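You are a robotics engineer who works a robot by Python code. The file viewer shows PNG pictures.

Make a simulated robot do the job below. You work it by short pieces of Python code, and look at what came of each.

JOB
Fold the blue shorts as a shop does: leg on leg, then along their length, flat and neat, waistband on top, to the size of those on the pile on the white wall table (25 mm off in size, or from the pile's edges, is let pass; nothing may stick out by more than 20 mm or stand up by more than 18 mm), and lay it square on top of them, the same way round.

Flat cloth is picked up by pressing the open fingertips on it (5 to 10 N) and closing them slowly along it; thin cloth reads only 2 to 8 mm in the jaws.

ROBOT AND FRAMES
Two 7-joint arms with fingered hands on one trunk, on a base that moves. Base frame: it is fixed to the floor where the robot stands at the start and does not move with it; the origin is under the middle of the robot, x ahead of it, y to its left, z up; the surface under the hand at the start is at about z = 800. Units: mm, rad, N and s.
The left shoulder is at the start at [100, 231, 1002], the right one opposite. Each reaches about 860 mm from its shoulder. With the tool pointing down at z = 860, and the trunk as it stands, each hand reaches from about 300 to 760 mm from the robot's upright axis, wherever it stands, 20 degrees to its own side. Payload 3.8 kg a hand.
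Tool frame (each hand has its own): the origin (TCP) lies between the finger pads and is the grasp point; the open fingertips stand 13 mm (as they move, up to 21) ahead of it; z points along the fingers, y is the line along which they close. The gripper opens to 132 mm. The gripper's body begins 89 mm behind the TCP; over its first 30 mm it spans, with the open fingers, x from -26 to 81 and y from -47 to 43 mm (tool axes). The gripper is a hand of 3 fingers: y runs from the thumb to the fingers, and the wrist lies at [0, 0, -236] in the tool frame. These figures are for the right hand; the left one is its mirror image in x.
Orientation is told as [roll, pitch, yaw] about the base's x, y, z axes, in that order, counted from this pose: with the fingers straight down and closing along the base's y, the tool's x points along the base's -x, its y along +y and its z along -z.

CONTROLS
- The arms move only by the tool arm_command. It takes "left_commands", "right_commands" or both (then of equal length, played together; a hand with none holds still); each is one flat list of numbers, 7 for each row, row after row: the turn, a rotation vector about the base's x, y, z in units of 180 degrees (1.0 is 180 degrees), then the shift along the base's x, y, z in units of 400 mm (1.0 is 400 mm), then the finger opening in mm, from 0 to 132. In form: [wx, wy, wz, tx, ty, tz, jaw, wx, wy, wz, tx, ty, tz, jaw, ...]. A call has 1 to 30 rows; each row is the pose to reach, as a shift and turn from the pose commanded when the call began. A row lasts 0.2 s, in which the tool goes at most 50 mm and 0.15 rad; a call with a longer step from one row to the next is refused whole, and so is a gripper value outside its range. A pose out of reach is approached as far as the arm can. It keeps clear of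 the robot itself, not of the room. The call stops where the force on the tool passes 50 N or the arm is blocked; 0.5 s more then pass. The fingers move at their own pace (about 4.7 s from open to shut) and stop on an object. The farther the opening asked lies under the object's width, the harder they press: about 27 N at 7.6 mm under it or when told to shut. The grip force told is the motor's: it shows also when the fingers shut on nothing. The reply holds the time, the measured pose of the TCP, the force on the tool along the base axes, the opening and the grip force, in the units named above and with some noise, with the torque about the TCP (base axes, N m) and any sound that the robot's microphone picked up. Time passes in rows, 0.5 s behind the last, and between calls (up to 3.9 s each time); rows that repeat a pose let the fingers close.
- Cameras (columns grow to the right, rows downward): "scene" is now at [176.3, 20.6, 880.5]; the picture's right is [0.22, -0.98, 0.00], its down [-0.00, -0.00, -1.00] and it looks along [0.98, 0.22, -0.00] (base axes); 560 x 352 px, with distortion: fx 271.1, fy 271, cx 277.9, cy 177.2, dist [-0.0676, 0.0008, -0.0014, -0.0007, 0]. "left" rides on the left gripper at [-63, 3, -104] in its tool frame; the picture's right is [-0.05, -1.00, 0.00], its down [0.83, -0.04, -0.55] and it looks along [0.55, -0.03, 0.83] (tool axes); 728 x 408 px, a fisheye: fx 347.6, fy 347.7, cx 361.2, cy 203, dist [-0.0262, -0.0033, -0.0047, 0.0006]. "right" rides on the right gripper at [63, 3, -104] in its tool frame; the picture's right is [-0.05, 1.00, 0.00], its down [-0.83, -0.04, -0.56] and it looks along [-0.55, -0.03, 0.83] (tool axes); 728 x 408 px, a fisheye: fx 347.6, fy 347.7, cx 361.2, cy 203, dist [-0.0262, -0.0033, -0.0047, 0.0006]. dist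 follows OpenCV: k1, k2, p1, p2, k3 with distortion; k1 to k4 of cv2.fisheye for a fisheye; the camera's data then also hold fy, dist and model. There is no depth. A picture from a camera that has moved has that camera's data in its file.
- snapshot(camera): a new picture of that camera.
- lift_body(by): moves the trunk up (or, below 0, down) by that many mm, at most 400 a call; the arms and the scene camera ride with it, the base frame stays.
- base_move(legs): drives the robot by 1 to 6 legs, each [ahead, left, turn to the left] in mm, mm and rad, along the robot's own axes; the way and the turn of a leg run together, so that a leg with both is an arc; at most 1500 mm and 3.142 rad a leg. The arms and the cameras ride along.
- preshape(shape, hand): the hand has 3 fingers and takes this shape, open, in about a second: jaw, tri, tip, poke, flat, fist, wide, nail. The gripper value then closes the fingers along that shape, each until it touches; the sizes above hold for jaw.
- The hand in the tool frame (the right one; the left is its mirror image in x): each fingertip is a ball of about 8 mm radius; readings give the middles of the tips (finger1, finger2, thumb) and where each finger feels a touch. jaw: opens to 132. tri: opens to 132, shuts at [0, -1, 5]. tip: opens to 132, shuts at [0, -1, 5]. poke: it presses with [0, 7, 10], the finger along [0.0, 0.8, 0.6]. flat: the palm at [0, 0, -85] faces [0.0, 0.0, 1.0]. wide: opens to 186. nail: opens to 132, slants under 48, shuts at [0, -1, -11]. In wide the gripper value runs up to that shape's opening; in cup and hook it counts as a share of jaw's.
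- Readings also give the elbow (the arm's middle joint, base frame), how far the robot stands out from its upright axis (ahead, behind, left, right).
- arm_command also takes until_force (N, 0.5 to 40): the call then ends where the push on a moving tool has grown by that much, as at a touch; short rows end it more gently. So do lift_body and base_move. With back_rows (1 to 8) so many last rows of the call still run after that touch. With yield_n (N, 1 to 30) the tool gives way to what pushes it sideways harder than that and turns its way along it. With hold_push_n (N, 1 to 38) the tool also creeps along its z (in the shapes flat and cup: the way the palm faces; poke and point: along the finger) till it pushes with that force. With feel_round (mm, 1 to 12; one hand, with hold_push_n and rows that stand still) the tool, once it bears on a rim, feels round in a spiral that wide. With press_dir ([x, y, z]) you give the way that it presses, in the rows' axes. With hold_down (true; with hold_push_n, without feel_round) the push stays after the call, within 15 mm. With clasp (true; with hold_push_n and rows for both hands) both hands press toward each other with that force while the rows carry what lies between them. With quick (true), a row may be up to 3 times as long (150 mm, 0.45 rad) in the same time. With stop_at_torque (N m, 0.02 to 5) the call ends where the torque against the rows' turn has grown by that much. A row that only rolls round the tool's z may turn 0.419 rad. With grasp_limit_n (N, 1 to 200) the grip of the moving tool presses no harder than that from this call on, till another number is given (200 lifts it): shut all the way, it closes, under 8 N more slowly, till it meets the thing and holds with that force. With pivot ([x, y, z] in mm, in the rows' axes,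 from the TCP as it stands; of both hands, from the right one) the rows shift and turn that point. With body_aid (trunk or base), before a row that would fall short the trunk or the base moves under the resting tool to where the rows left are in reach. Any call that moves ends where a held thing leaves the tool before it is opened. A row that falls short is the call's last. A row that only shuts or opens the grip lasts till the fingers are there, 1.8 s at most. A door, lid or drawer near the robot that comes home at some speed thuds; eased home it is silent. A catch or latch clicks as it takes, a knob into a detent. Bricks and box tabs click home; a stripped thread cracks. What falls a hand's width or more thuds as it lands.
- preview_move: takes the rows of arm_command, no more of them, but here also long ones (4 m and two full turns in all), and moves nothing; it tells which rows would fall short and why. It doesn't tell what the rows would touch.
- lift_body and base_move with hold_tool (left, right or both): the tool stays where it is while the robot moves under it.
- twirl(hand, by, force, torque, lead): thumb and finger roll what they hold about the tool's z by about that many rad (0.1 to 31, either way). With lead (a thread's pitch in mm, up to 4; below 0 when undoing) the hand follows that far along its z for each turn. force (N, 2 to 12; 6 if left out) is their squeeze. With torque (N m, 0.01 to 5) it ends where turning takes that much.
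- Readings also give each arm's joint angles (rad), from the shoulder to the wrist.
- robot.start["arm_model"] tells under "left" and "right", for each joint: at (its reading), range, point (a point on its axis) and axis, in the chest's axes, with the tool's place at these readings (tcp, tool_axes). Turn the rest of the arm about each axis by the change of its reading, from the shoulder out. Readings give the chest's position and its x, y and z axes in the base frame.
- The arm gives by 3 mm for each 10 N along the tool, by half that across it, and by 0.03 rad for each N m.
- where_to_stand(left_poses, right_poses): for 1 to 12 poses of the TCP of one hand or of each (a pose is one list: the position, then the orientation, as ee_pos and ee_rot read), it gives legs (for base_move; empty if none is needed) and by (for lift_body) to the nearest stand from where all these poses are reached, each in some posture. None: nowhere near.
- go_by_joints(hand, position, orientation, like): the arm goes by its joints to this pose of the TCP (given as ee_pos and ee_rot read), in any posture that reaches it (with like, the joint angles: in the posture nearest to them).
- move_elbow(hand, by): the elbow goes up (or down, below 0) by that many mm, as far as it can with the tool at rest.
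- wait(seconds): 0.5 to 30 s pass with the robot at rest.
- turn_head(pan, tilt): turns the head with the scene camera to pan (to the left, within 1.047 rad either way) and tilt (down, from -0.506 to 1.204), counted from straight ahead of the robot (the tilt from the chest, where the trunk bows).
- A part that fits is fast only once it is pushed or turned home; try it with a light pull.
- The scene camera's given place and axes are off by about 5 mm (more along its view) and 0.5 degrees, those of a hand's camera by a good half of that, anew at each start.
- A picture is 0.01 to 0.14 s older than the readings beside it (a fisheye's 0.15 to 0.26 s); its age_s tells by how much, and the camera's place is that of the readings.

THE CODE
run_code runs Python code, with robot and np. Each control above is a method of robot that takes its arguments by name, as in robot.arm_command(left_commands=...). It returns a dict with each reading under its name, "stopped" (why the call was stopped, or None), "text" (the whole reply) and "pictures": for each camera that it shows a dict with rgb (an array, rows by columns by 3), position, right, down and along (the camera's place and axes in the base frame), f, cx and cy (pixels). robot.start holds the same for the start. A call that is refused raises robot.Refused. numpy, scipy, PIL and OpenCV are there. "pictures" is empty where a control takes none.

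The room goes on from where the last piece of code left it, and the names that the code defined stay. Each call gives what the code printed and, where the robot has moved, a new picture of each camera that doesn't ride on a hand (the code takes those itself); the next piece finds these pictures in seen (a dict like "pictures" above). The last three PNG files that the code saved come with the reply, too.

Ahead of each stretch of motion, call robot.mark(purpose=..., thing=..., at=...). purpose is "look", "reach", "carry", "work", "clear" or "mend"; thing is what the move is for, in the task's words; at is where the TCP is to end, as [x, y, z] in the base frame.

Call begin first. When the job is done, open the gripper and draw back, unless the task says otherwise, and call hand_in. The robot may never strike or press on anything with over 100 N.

Request:
begin()

```text
The code runs in /workdir/runs/start0.
time: 0.0
left_ee_pos: [443.7, 243.8, 1086.5]
left_ee_rot: [-0.005, 0.0, 0.004]
left_ft_force: [0.0, 0.0, 0.0]
left_wrist_torque: [0.0, 0.0, 0.0]
left_finger_gap: 132.0
left_gripper_force: 0.0
left_shape: jaw
left_fingertips: [[-12.2, 73.5, 4.7], [12.0, 73.9, 5.4], [-0.1, -74.8, 3.7]]
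left_joint angles: [2.887, 1.395, -1.555, 1.625, -0.939, 2.012, -0.625]
left_elbow: [271.1, 442.1, 1179.0]
right_ee_pos: [491.4, -123.7, 1095.7]
right_ee_rot: [0.003, -0.004, 0.002]
right_ft_force: [0.0, 0.0, 0.0]
right_wrist_torque: [0.0, 0.0, 0.0]
right_finger_gap: 132.0
right_gripper_force: 0.1
right_shape: jaw
right_fingertips: [[12.2, 73.6, 5.0], [-12.2, 73.8, 4.2], [0.1, -75.0, 3.2]]
right_joint angles: [2.875, 1.026, -1.587, 1.346, -0.925, 1.925, 2.566]
right_elbow: [323.0, -340.1, 1211.0]
trunk travel left (down, up): [-281.0, 201.0]
robot x, y, heading: [-2.2, 0.7, -0.001]
stands out: [540.0, 290.0, 510.0, 410.0]
chest position: [58.2, -0.1, 983.8]
chest axes: [[0.8326, 0.0, -0.5539], [0.0, 1.0, 0.0], [0.5539, 0.0, 0.8326]]
head pan, tilt: [0.222, 0.003]
at 0 s; pictures: scene
```

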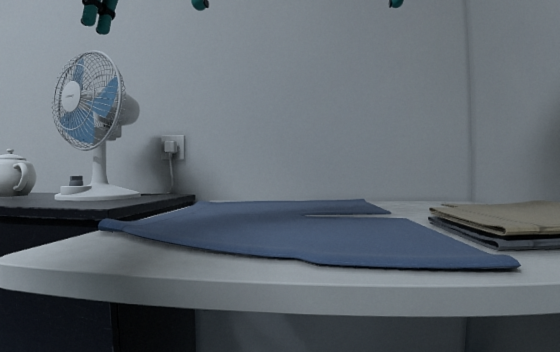

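```python
import cv2, json
from PIL import Image
print(robot.start.keys())
print(robot.start['text'] if 'text' in robot.start else '')
P={}
for c in ['left','right','scene']:
    r=robot.snapshot(camera=c)
    p=r['pictures'][c]
    P[c]=p
    print(c,{k:v for k,v in p.items() if k!='rgb'})
    im=Image.fromarray(p['rgb']); im=im.resize((im.width*2,im.height*2),Image.LANCZOS); im.save(f'{c}0.png')
print(robot.start['arm_model'])
```

```text
dict_keys(['stopped', 'text', 'time', 'left_ee_pos', 'left_ee_rot', 'left_ft_force', 'left_wrist_torque', 'left_finger_gap', 'left_gripper_force', 'left_shape', 'left_fingertips', 'left_joint angles', 'left_elbow', 'right_ee_pos', 'right_ee_rot', 'right_ft_force', 'right_wrist_torque', 'right_finger_gap', 'right_gripper_force', 'right_shape', 'right_fingertips', 'right_joint angles', 'right_elbow', 'trunk travel left (down, up)', 'robot x, y, heading', 'stands out', 'chest position', 'chest axes', 'head pan, tilt', 'pictures', 'arm_model'])
time: 0.0
left_ee_pos: [443.7, 243.8, 1086.5]
left_ee_rot: [-0.005, 0.0, 0.004]
left_ft_force: [0.0, 0.0, 0.0]
left_wrist_torque: [0.0, 0.0, 0.0]
left_finger_gap: 132.0
left_gripper_force: 0.0
left_shape: jaw
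left_fingertips: [[-12.2, 73.5, 4.7], [12.0, 73.9, 5.4], [-0.1, -74.8, 3.7]]
left_joint angles: [2.887, 1.395, -1.555, 1.625, -0.939, 2.012, -0.625]
left_elbow: [271.1, 442.1, 1179.0]
right_ee_pos: [491.4, -123.7, 1095.7]
right_ee_rot: [0.003, -0.004, 0.002]
right_ft_force: [0.0, 0.0, 0.0]
right_wrist_torque: [0.0, 0.0, 0.0]
right_finger_gap: 132.0
right_gripper_force: 0.1
right_shape: jaw
right_fingertips: [[12.2, 73.6, 5.0], [-12.2, 73.8, 4.2], [0.1, -75.0, 3.2]]
right_joint angles: [2.875, 1.026, -1.587, 1.346, -0.925, 1.925, 2.566]
right_elbow: [323.0, -340.1, 1211.0]
trunk travel left (down, up): [-281.0, 201.0]
robot x, y, heading: [-2.2, 0.7, -0.001]
stands out: [540.0, 290.0, 510.0, 410.0]
chest position: [58.2, -0.1, 983.8]
chest axes: [[0.8326, 0.0, -0.5539], [0.0, 1.0, 0.0], [0.5539, 0.0, 0.8326]]
head pan, tilt: [0.222, 0.003]
left {'position': array([ 505.6,  247.7, 1191.5]), 'right': array([ 0.0535, -0.9986,  0.0056]), 'down': array([-0.8315, -0.0415,  0.554 ]), 'along': array([-0.553 , -0.0343, -0.8325]), 'f': 347.6, 'cx': 361.2, 'cy': 203.0, 'fy': 347.7, 'dist': array([-0.0262, -0.0033, -0.0047,  0.0006]), 'model': 'fisheye', 'age_s': 0.208}
right {'position': array([ 428.6, -120.5, 1200.9]), 'right': array([0.0519, 0.9987, 0.0032]), 'down': array([ 0.8279, -0.0448,  0.5591]), 'along': array([ 0.5585, -0.0263, -0.829 ]), 'f': 347.6, 'cx': 361.2, 'cy': 203.0, 'fy': 347.7, 'dist': array([-0.0262, -0.0033, -0.0047,  0.0006]), 'model': 'fisheye', 'age_s': 0.233}
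scene {'position': array([176.3,  20.6, 880.5]), 'right': array([ 0.2201, -0.9755,  0.    ]), 'down': array([-0.0043, -0.001 , -1.    ]), 'along': array([ 0.9755,  0.2201, -0.0044]), 'f': 271.1, 'cx': 277.9, 'cy': 177.2, 'fy': 271.0, 'dist': array([-0.0676,  0.0008, -0.0014, -0.0007,  0.    ]), 'model': 'radial', 'age_s': 0.036}
{'left': {'at': [2.8866, 1.39452, -1.55579, 1.62403, -0.93916, 2.01184, -0.62396], 'range': [[-1.15192, 2.96706], [-0.40143, 2.56563], [-2.56563, 2.56563], [0.03491, 2.51327], [-2.86234, 2.86234], [-2.00713, 2.00713], [-3.00197, 3.00197]], 'point': [[20.0, 173.9, 0.0], [25.1, 231.0, 38.3], [36.3, 300.5, 104.7], [68.6, 442.0, 280.1], [91.7, 392.6, 363.5], [132.9, 244.8, 495.5], [163.3, 244.5, 449.7]], 'axis': [[0.0, -0.9553, -0.2955], [-0.9677, -0.0746, 0.241], [-0.1157, -0.7179, -0.6865], [0.9709, 0.0642, -0.2307], [-0.2032, 0.7304, -0.6521], [0.6755, 0.5867, 0.4466], [-0.5542, 0.0046, 0.8324]], 'slides': [False, False, False, False, False, False, False], 'tcp': [263.8, 243.7, 298.8], 'tool_axes': [[-0.8324, -0.003, -0.5542], [0.0001, 1.0, -0.0054], [0.5542, -0.0046, -0.8324]]}, 'right': {'at': [2.87473, 1.02608, -1.58581, 1.3453, -0.92572, 1.9251, 2.56511], 'range': [[-1.15192, 2.96706], [-0.40143, 2.56563], [-2.56563, 2.56563], [0.03491, 2.51327], [-2.86234, 2.86234], [-2.00713, 2.00713], [-3.00197, 3.00197]], 'point': [[20.0, -173.9, 0.0], [25.4, -231.1, 38.3], [44.5, -271.8, 123.9], [94.6, -340.2, 335.1], [120.8, -283.5, 412.9], [167.1, -124.6, 529.3], [197.7, -124.3, 483.6]], 'axis': [[0.0, -0.9553, 0.2955], [0.9646, -0.0779, -0.2519], [0.1972, -0.4212, 0.8853], [-0.9619, 0.0914, 0.2577], [0.2288, 0.7853, 0.5753], [-0.698, 0.5442, -0.4654], [0.557, 0.0043, -0.8305]], 'slides': [False, False, False, False, False, False, False], 'tcp': [298.7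, -123.6, 333.0], 'tool_axes': [[-0.8305, -0.0011, -0.557], [-0.0033, 1.0, 0.0029], [0.557, 0.0043, -0.8305]]}}
at 0 s; pictures: left0.png, right0.png, scene0.png
```

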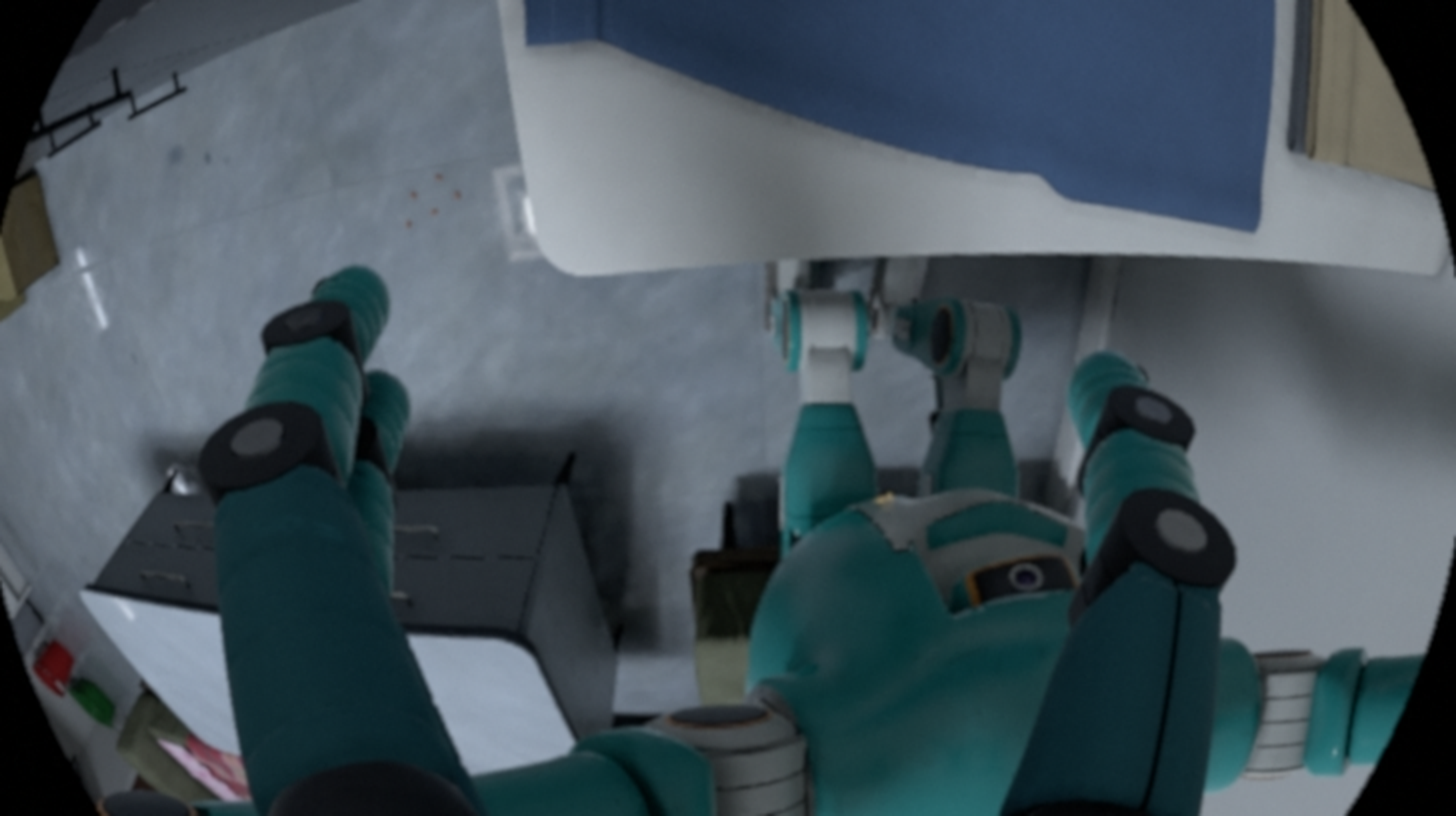

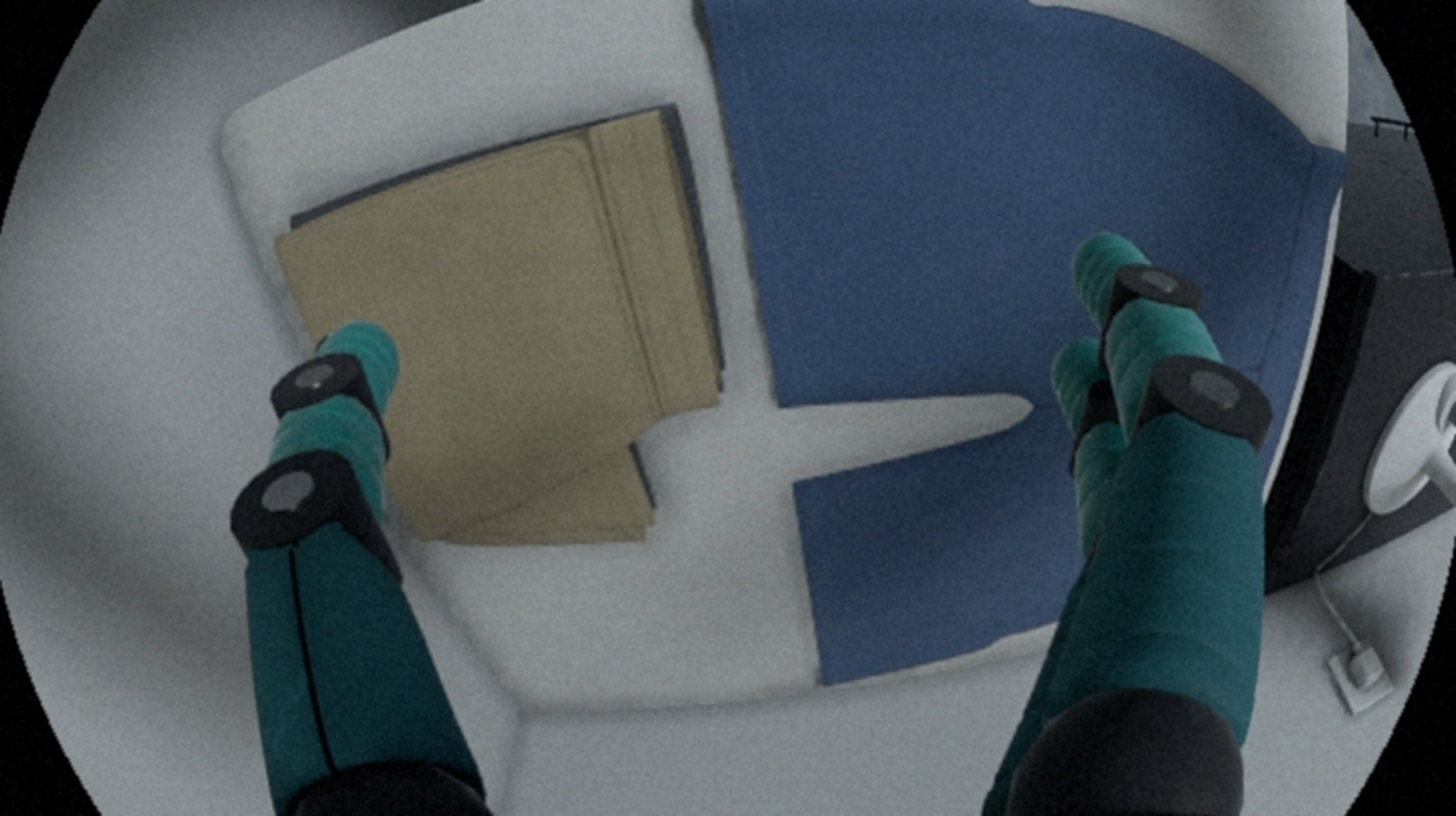

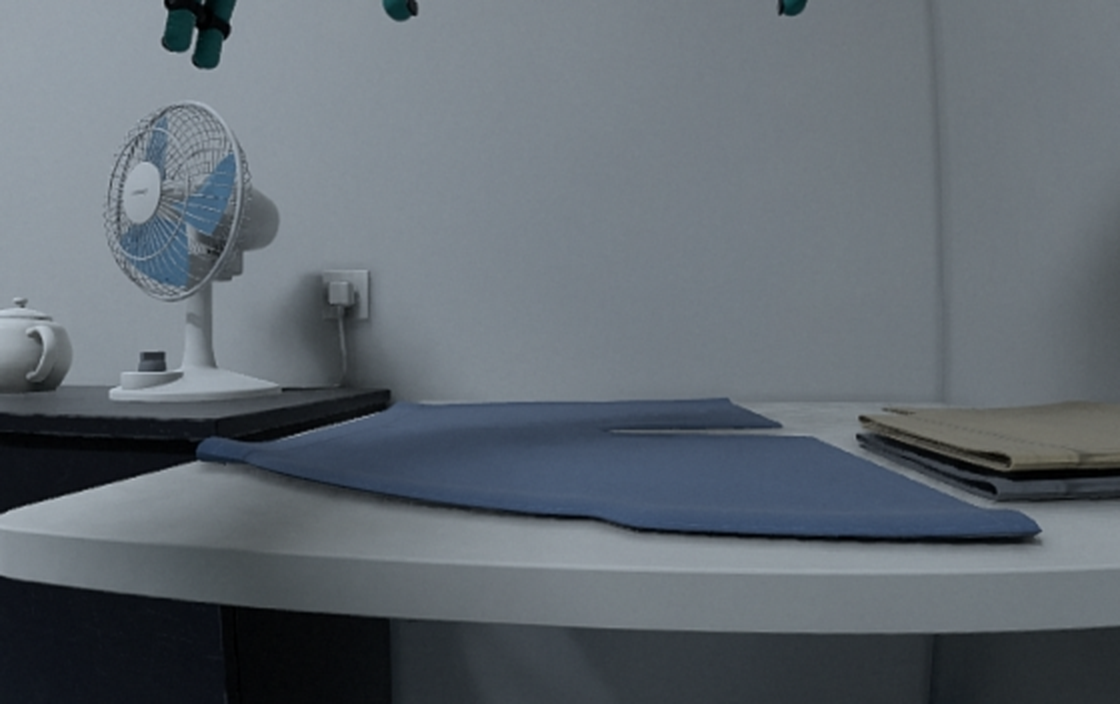

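```python
import numpy as np, cv2
from PIL import Image, ImageDraw
from scipy.spatial.transform import Rotation as Rot
def proj(p,X):
    X=np.asarray(X,float); sh=X.shape[:-1]; d=X.reshape(-1,3)-p['position']
    x=d@p['right']; y=d@p['down']; z=d@p['along']
    fy=p.get('fy',p['f']); D=p.get('dist',np.zeros(5))
    if p.get('model')=='fisheye':
        r=np.hypot(x,y)+1e-9; th=np.arctan2(r,z)
        td=th*(1+D[0]*th**2+D[1]*th**4+D[2]*th**6+D[3]*th**8)
        u=p['cx']+p['f']*td*x/r; v=p['cy']+fy*td*y/r
        bad=th>1.45
    else:
        zz=np.where(z>1e-6,z,1e-6); a=x/zz; b=y/zz; r2=a*a+b*b
        k=1+D[0]*r2+D[1]*r2**2+D[4]*r2**3
        u=p['cx']+p['f']*(a*k+2*D[2]*a*b+D[3]*(r2+2*a*a)); v=p['cy']+fy*(b*k+D[2]*(r2+2*b*b)+2*D[3]*a*b)
        bad=(z<=0)|(r2>2.5)
    u=np.where(bad,-1e4,u); v=np.where(bad,-1e4,v)
    return np.stack([u,v],-1).reshape(sh+(2,))
def ray(p,u,v):
    K=np.array([[p['f'],0,p['cx']],[0,p.get('fy',p['f']),p['cy']],[0,0,1]])
    pt=np.array([[[u,v]]],float)
    if p.get('model')=='fisheye':
        D=p['dist']; a=(u-p['cx'])/p['f']; b=(v-p['cy'])/p['fy']; td=np.hypot(a,b)+1e-12; th=td
        for _ in range(50): th=td/(1+D[0]*th**2+D[1]*th**4+D[2]*th**6+D[3]*th**8)
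        d=np.array([np.sin(th)*a/td,np.sin(th)*b/td,np.cos(th)])
    else:
        a,b=cv2.undistortPoints(pt,K,np.array(p['dist']))[0,0]; d=np.array([a,b,1])
    w=d[0]*p['right']+d[1]*p['down']+d[2]*p['along']
    return w/np.linalg.norm(w)
def onz(p,u,v,z):
    d=ray(p,u,v); t=(z-p['position'][2])/d[2]; return p['position']+t*d
def tri(*obs):
    A=np.zeros((3,3)); b=np.zeros(3)
    for p,u,v in obs:
        d=ray(p,u,v); M=np.eye(3)-np.outer(d,d); A+=M; b+=M@p['position']
    X=np.linalg.solve(A,b)
    return X,[np.round(proj(p,X)-[u,v],1) for p,u,v in obs]
def ortho(p,z=800,xr=(250,1050),yr=(-550,550),s=1.25,grid=True,gain=1.0,step=100):
    # picture up = +x, picture left = +y
    xs=np.arange(xr[1],xr[0],-1/s); ys=np.arange(yr[1],yr[0],-1/s)
    Y,X=np.meshgrid(ys,xs); uv=proj(p,np.stack([X,Y,np.full_like(X,z)],-1)).astype(np.float32)
    im=cv2.remap(p['rgb'],uv[...,0],uv[...,1],cv2.INTER_CUBIC)
    im=np.clip(im.astype(float)*gain,0,255).astype(np.uint8)
    if grid:
        ov=im.copy()
        for x in np.arange(np.ceil(xr[0]/step)*step,xr[1],step):
            v=int(round((xr[1]-x)*s)); cv2.line(ov,(0,v),(im.shape[1],v),(255,255,0),1); cv2.putText(im,str(int(x)),(2,v-2),0,0.45,(255,60,60),1);cv2.putText(ov,str(int(x)),(2,v-2),0,0.45,(255,60,60),1)
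        for y in np.arange(np.ceil(yr[0]/step)*step,yr[1],step):
            u=int(round((yr[1]-y)*s)); cv2.line(ov,(u,0),(u,im.shape[0]),(255,255,0),1); cv2.putText(im,str(int(y)),(u+2,12),0,0.45,(255,60,60),1);cv2.putText(ov,str(int(y)),(u+2,12),0,0.45,(255,60,60),1)
        im=cv2.addWeighted(im,0.7,ov,0.3,0)
    return im
def save(im,n): Image.fromarray(im).save(n)
P0=dict(P)
save(ortho(P['right'],803,gain=1.4),'o_r.png'); save(ortho(P['left'],803,gain=1.2),'o_l.png')
# triangulate few points (2x pix coordinates)
def h(a,b): return (a+0.5)/2-0.5,(b+0.5)/2-0.5
print('waist near', tri((P['left'],*h(527,45)),(P['right'],*h(1345,153)),(P['scene'],*h(198,455))))
print('hem near', tri((P['left'],*h(1257,232)),(P['scene'],*h(1040,535))))
print('crotch', tri((P['right'],*h(1033,407)),(P['scene'],*h(610,432))))
print('far inner hem', tri((P['right'],*h(794,483)),(P['scene'],*h(781,426))))
print('near inner hem', tri((P['right'],*h(778,406)),(P['scene'],*h(812,437))))
print('far outer hem', tri((P['right'],*h(821,686)),(P['scene'],*h(728,399))))
print('pile near waist', tri((P['right'],*h(660,112)),(P['scene'],*h(1008,458)),(P['left'],*h(1310,156))))
print('pile far waist', tri((P['right'],*h(719,405)),(P['scene'],*h(860,417))))
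```

```text
waist near (array([480.42783495, 352.19319473, 812.77768089]), [array([-2.1,  1.3]), array([-4.1,  0.2]), array([-2.5, -3.5])])
hem near (array([ 425.86254576, -136.95378816,  809.09976031]), [array([-4.2, -3. ]), array([ 7.8, -6.1])])
crotch (array([706.93470148,  90.96025957, 804.65805467]), [array([-3.4, -0.6]), array([-2.4, -1.3])])
far inner hem (array([767.39145375, -84.06766755, 804.42718256]), [array([-0.4, -0.1]), array([-0.3, -0.1])])
near inner hem (array([696.45863654, -97.11120308, 804.48857962]), [array([-1.4, -0.4]), array([-1.2, -0.3])])
far outer hem (array([1041.16290135,  -52.78357646,  809.72255993]), [array([-1.1, -0.3]), array([-0.8, -0.3])])
pile near waist (array([ 492.85488834, -156.99636557,  828.22147267]), [array([-0.8,  3.1]), array([ 3.7, -3.6]), array([-3.9, -0.2])])
pile far waist (array([ 680.79011363, -135.07738721,  824.50689655]), [array([-0.1, -0. ]), array([-0.1, -0. ])])
at 0 s; pictures: o_r.png, o_l.png
```

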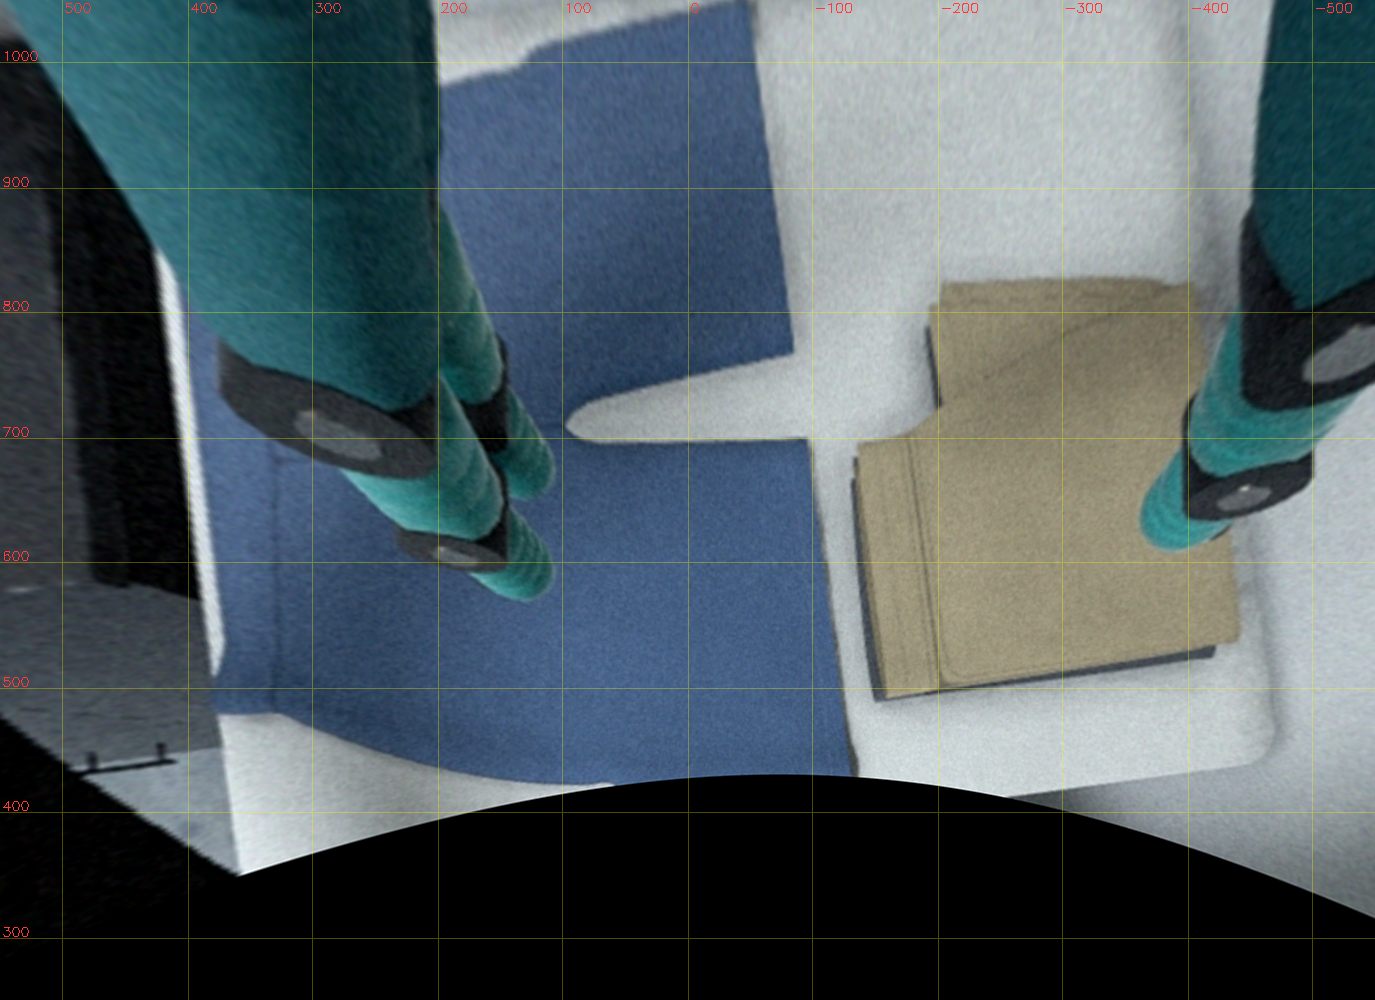

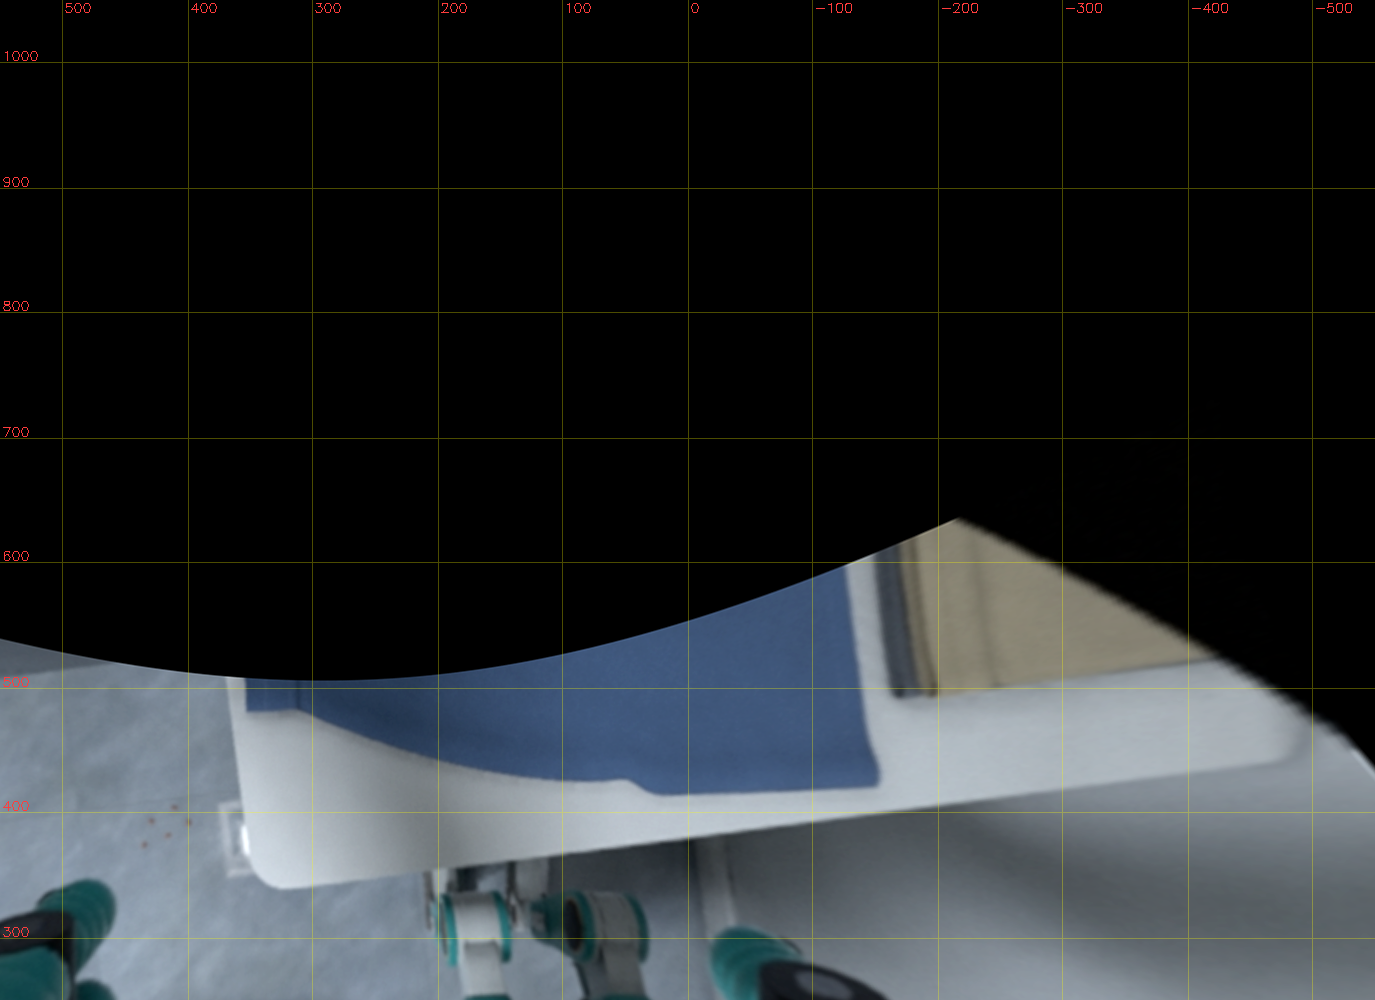

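```python
def avg(cam,n=8):
    ps=[robot.snapshot(camera=cam)['pictures'][cam] for _ in range(n)]
    p=dict(ps[-1]); p['rgb']=np.clip(np.mean([q['rgb'].astype(float) for q in ps],0),0,255).astype(np.uint8); return p
def crop(p,u0,v0,u1,v1,k,gain=1.0,gam=1.0):
    im=p['rgb'][v0:v1,u0:u1]; im=cv2.resize(im,None,fx=k,fy=k,interpolation=cv2.INTER_CUBIC)
    return np.clip(255*(im/255.)**gam*gain,0,255).astype(np.uint8)
S=avg('scene'); Rr=avg('right'); Ll=avg('left')
P0={'scene':S,'right':Rr,'left':Ll}
a=crop(S,380,185,560,285,8,1.3,0.8); b=crop(S,80,185,260,265,8,1.3,0.8)
save(np.vstack([a,b]),'z1.png')
save(ortho(Rr,825,xr=(440,860),yr=(-480,-80),s=2.8,gain=1.6,step=50),'z2.png')
save(crop(Ll,230,0,728,150,3,1.3,0.8),'z3.png')
print(robot.snapshot(camera='scene')['text'])
```

```text
taken
at 0 s; pictures: z1.png, z2.png, z3.png
```

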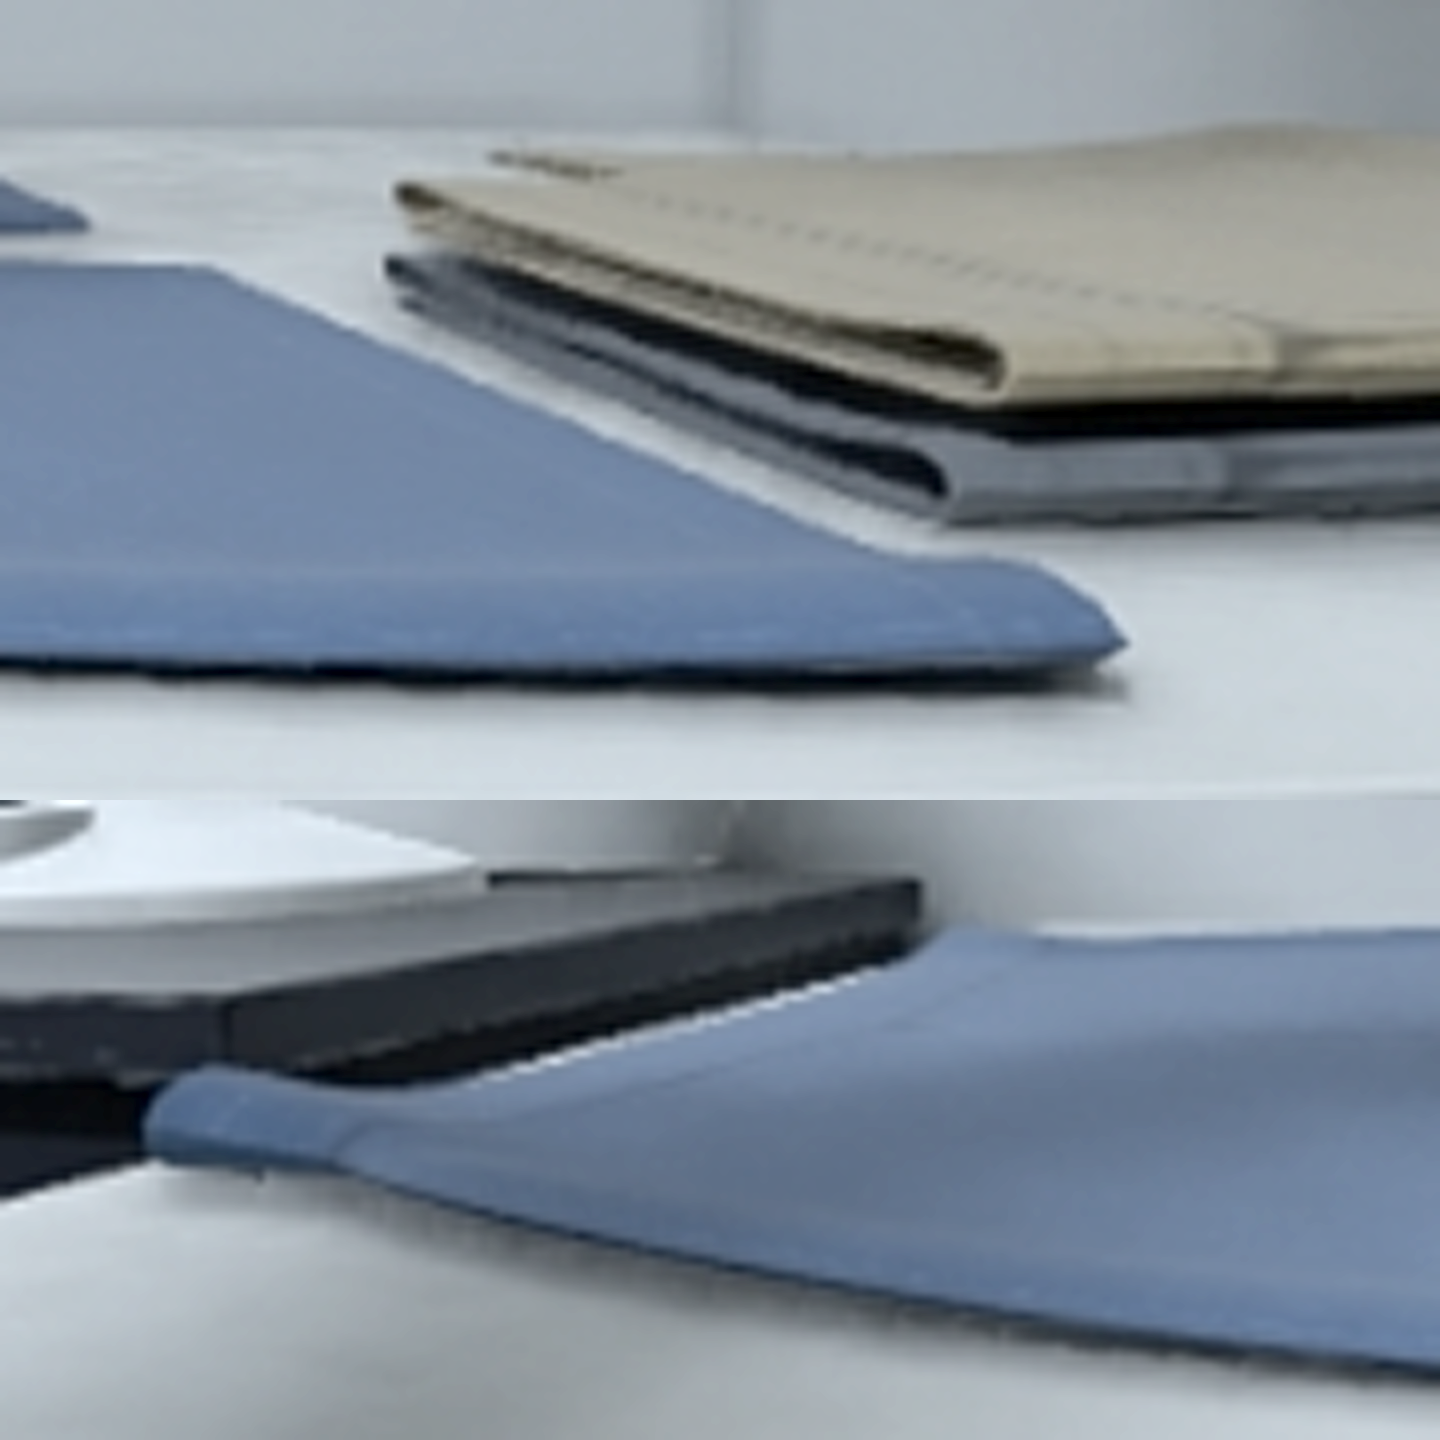

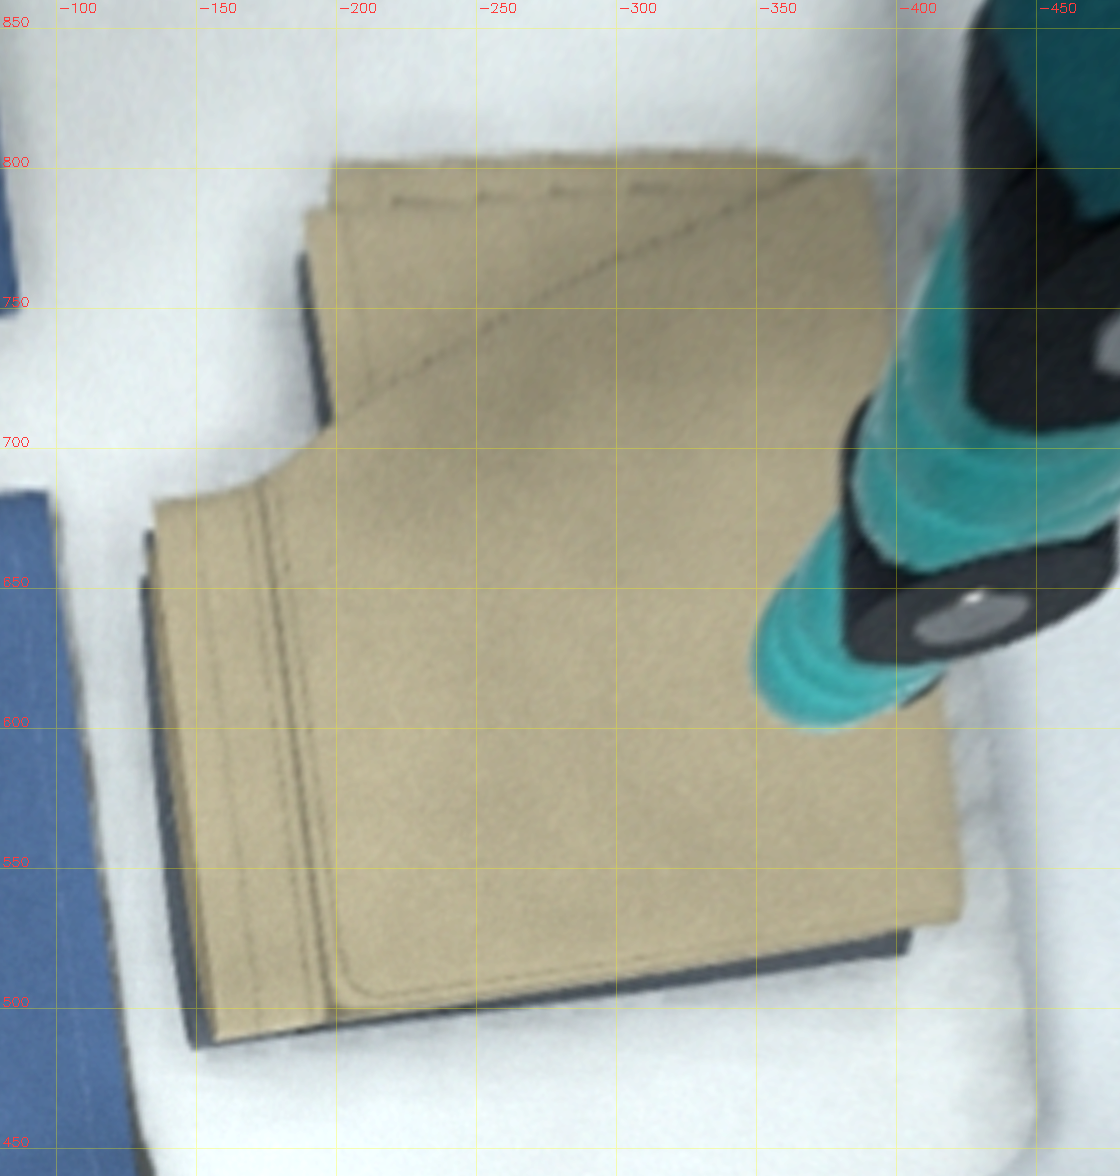

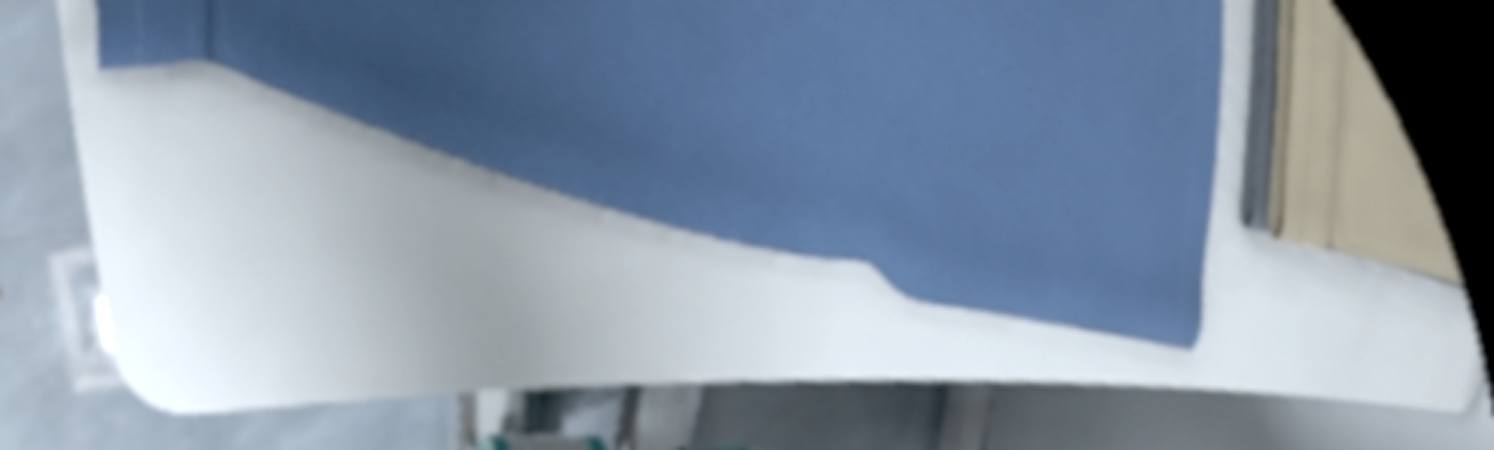

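```python
np.set_printoptions(precision=1,suppress=True,linewidth=160)
L0,R0,S0=P0['left'],P0['right'],P0['scene']
print('front edge L',[onz(L0,*h(*q),800)[:2] for q in [(600,275),(800,259),(1000,254),(1200,259),(1400,272)]])
print('front edge R',[onz(R0,*h(*q),800)[:2] for q in [(260,95),(370,40),(470,3)]])
print('front edge S',[onz(S0,*h(*q),800)[:2] for q in [(100,548),(400,567),(800,574),(1100,570)]])
print('left edge L',[onz(L0,*h(*q),800)[:2] for q in [(498,5),(510,100),(530,215)]])
print('left edge R',[onz(R0,*h(*q),800)[:2] for q in [(1347,10),(1346,120),(1333,260),(1300,400),(1268,497)]])
print('right edge R',[onz(R0,*h(*q),800)[:2] for q in [(222,150),(260,270),(440,600),(515,700)]])
print('back edge R',[onz(R0,*h(*q),800)[:2] for q in [(540,710),(700,705),(900,682),(1030,655)]])
print('cab corner near',tri((R0,*h(1372,274)),(S0,*h(216,428))))
print('cab corner far',tri((R0,*h(1266,590)),(S0,*h(389,390))))
print('plug',tri((R0,*h(1365,665)),(S0,*h(340,293))))
print('fan base right',tri((R0,*h(1380,513)),(S0,*h(281,386))))
# wall corner direction
for q in [(935,50),(944,390)]: print(ray(S0,*h(*q))*1000)
for q in [(520,720),(505,810)]: print(ray(R0,*h(*q))*1000)
save(ortho(L0,0,xr=(-1300,600),yr=(-900,1500),s=0.55,gain=1.3,step=200),'floor.png')
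save(crop(R0,560,60,728,400,4,1.5,0.7),'z2.png')
save(crop(S0,0,30,220,260,5,1.2,0.7),'z3.png')
```

```text
front edge L [array([338.5, 312.1]), array([354.7, 190.8]), array([370.2,  62.4]), array([ 390. , -104.6]), array([ 429.3, -397.7])]
front edge R [array([ 434.8, -425.2]), array([ 420.8, -332.1]), array([ 412.7, -263.4])]
front edge S [array([338.1, 248.9]), array([358. , 121.6]), array([382.1, -23.7]), array([ 395.9, -135.5])]
left edge L [array([506.1, 370.3]), array([448.7, 363.8]), array([377.3, 354.4])]
left edge R [array([357.3, 365.4]), array([451.5, 375. ]), array([576.1, 395.1]), array([720.8, 413.5]), array([843.6, 430.8])]
right edge R [array([ 464.2, -471.1]), array([ 560.3, -464.8]), array([ 907.8, -416.2]), array([1084.2, -387.8])]
back edge R [array([1103.7, -362.9]), array([1086.4, -178.2]), array([1063.9,   37.6]), array([1043.6,  184.7])]
cab corner near (array([580.2, 439.3, 814.2]), [array([-2.6,  0.3]), array([-2.7, -2.1])])
cab corner far (array([977.6, 487.8, 822.2]), [array([-2. , -0.2]), array([-1.4, -1.1])])
plug (array([962.5, 567.3, 981.1]), [array([-1.1, -0. ]), array([-0.8, -0.7])])
fan base right (array([859.6, 610.5, 841.4]), [array([-5.5, -0.3]), array([-4.4, -3.8])])
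[ 826.1 -365.4  428.9]
[ 912.3 -405.3  -58.1]
[ 822.3 -321.6 -469.5]
[ 874.4 -339.1 -347.1]
at 0 s; pictures: floor.png, z2.png, z3.png
```

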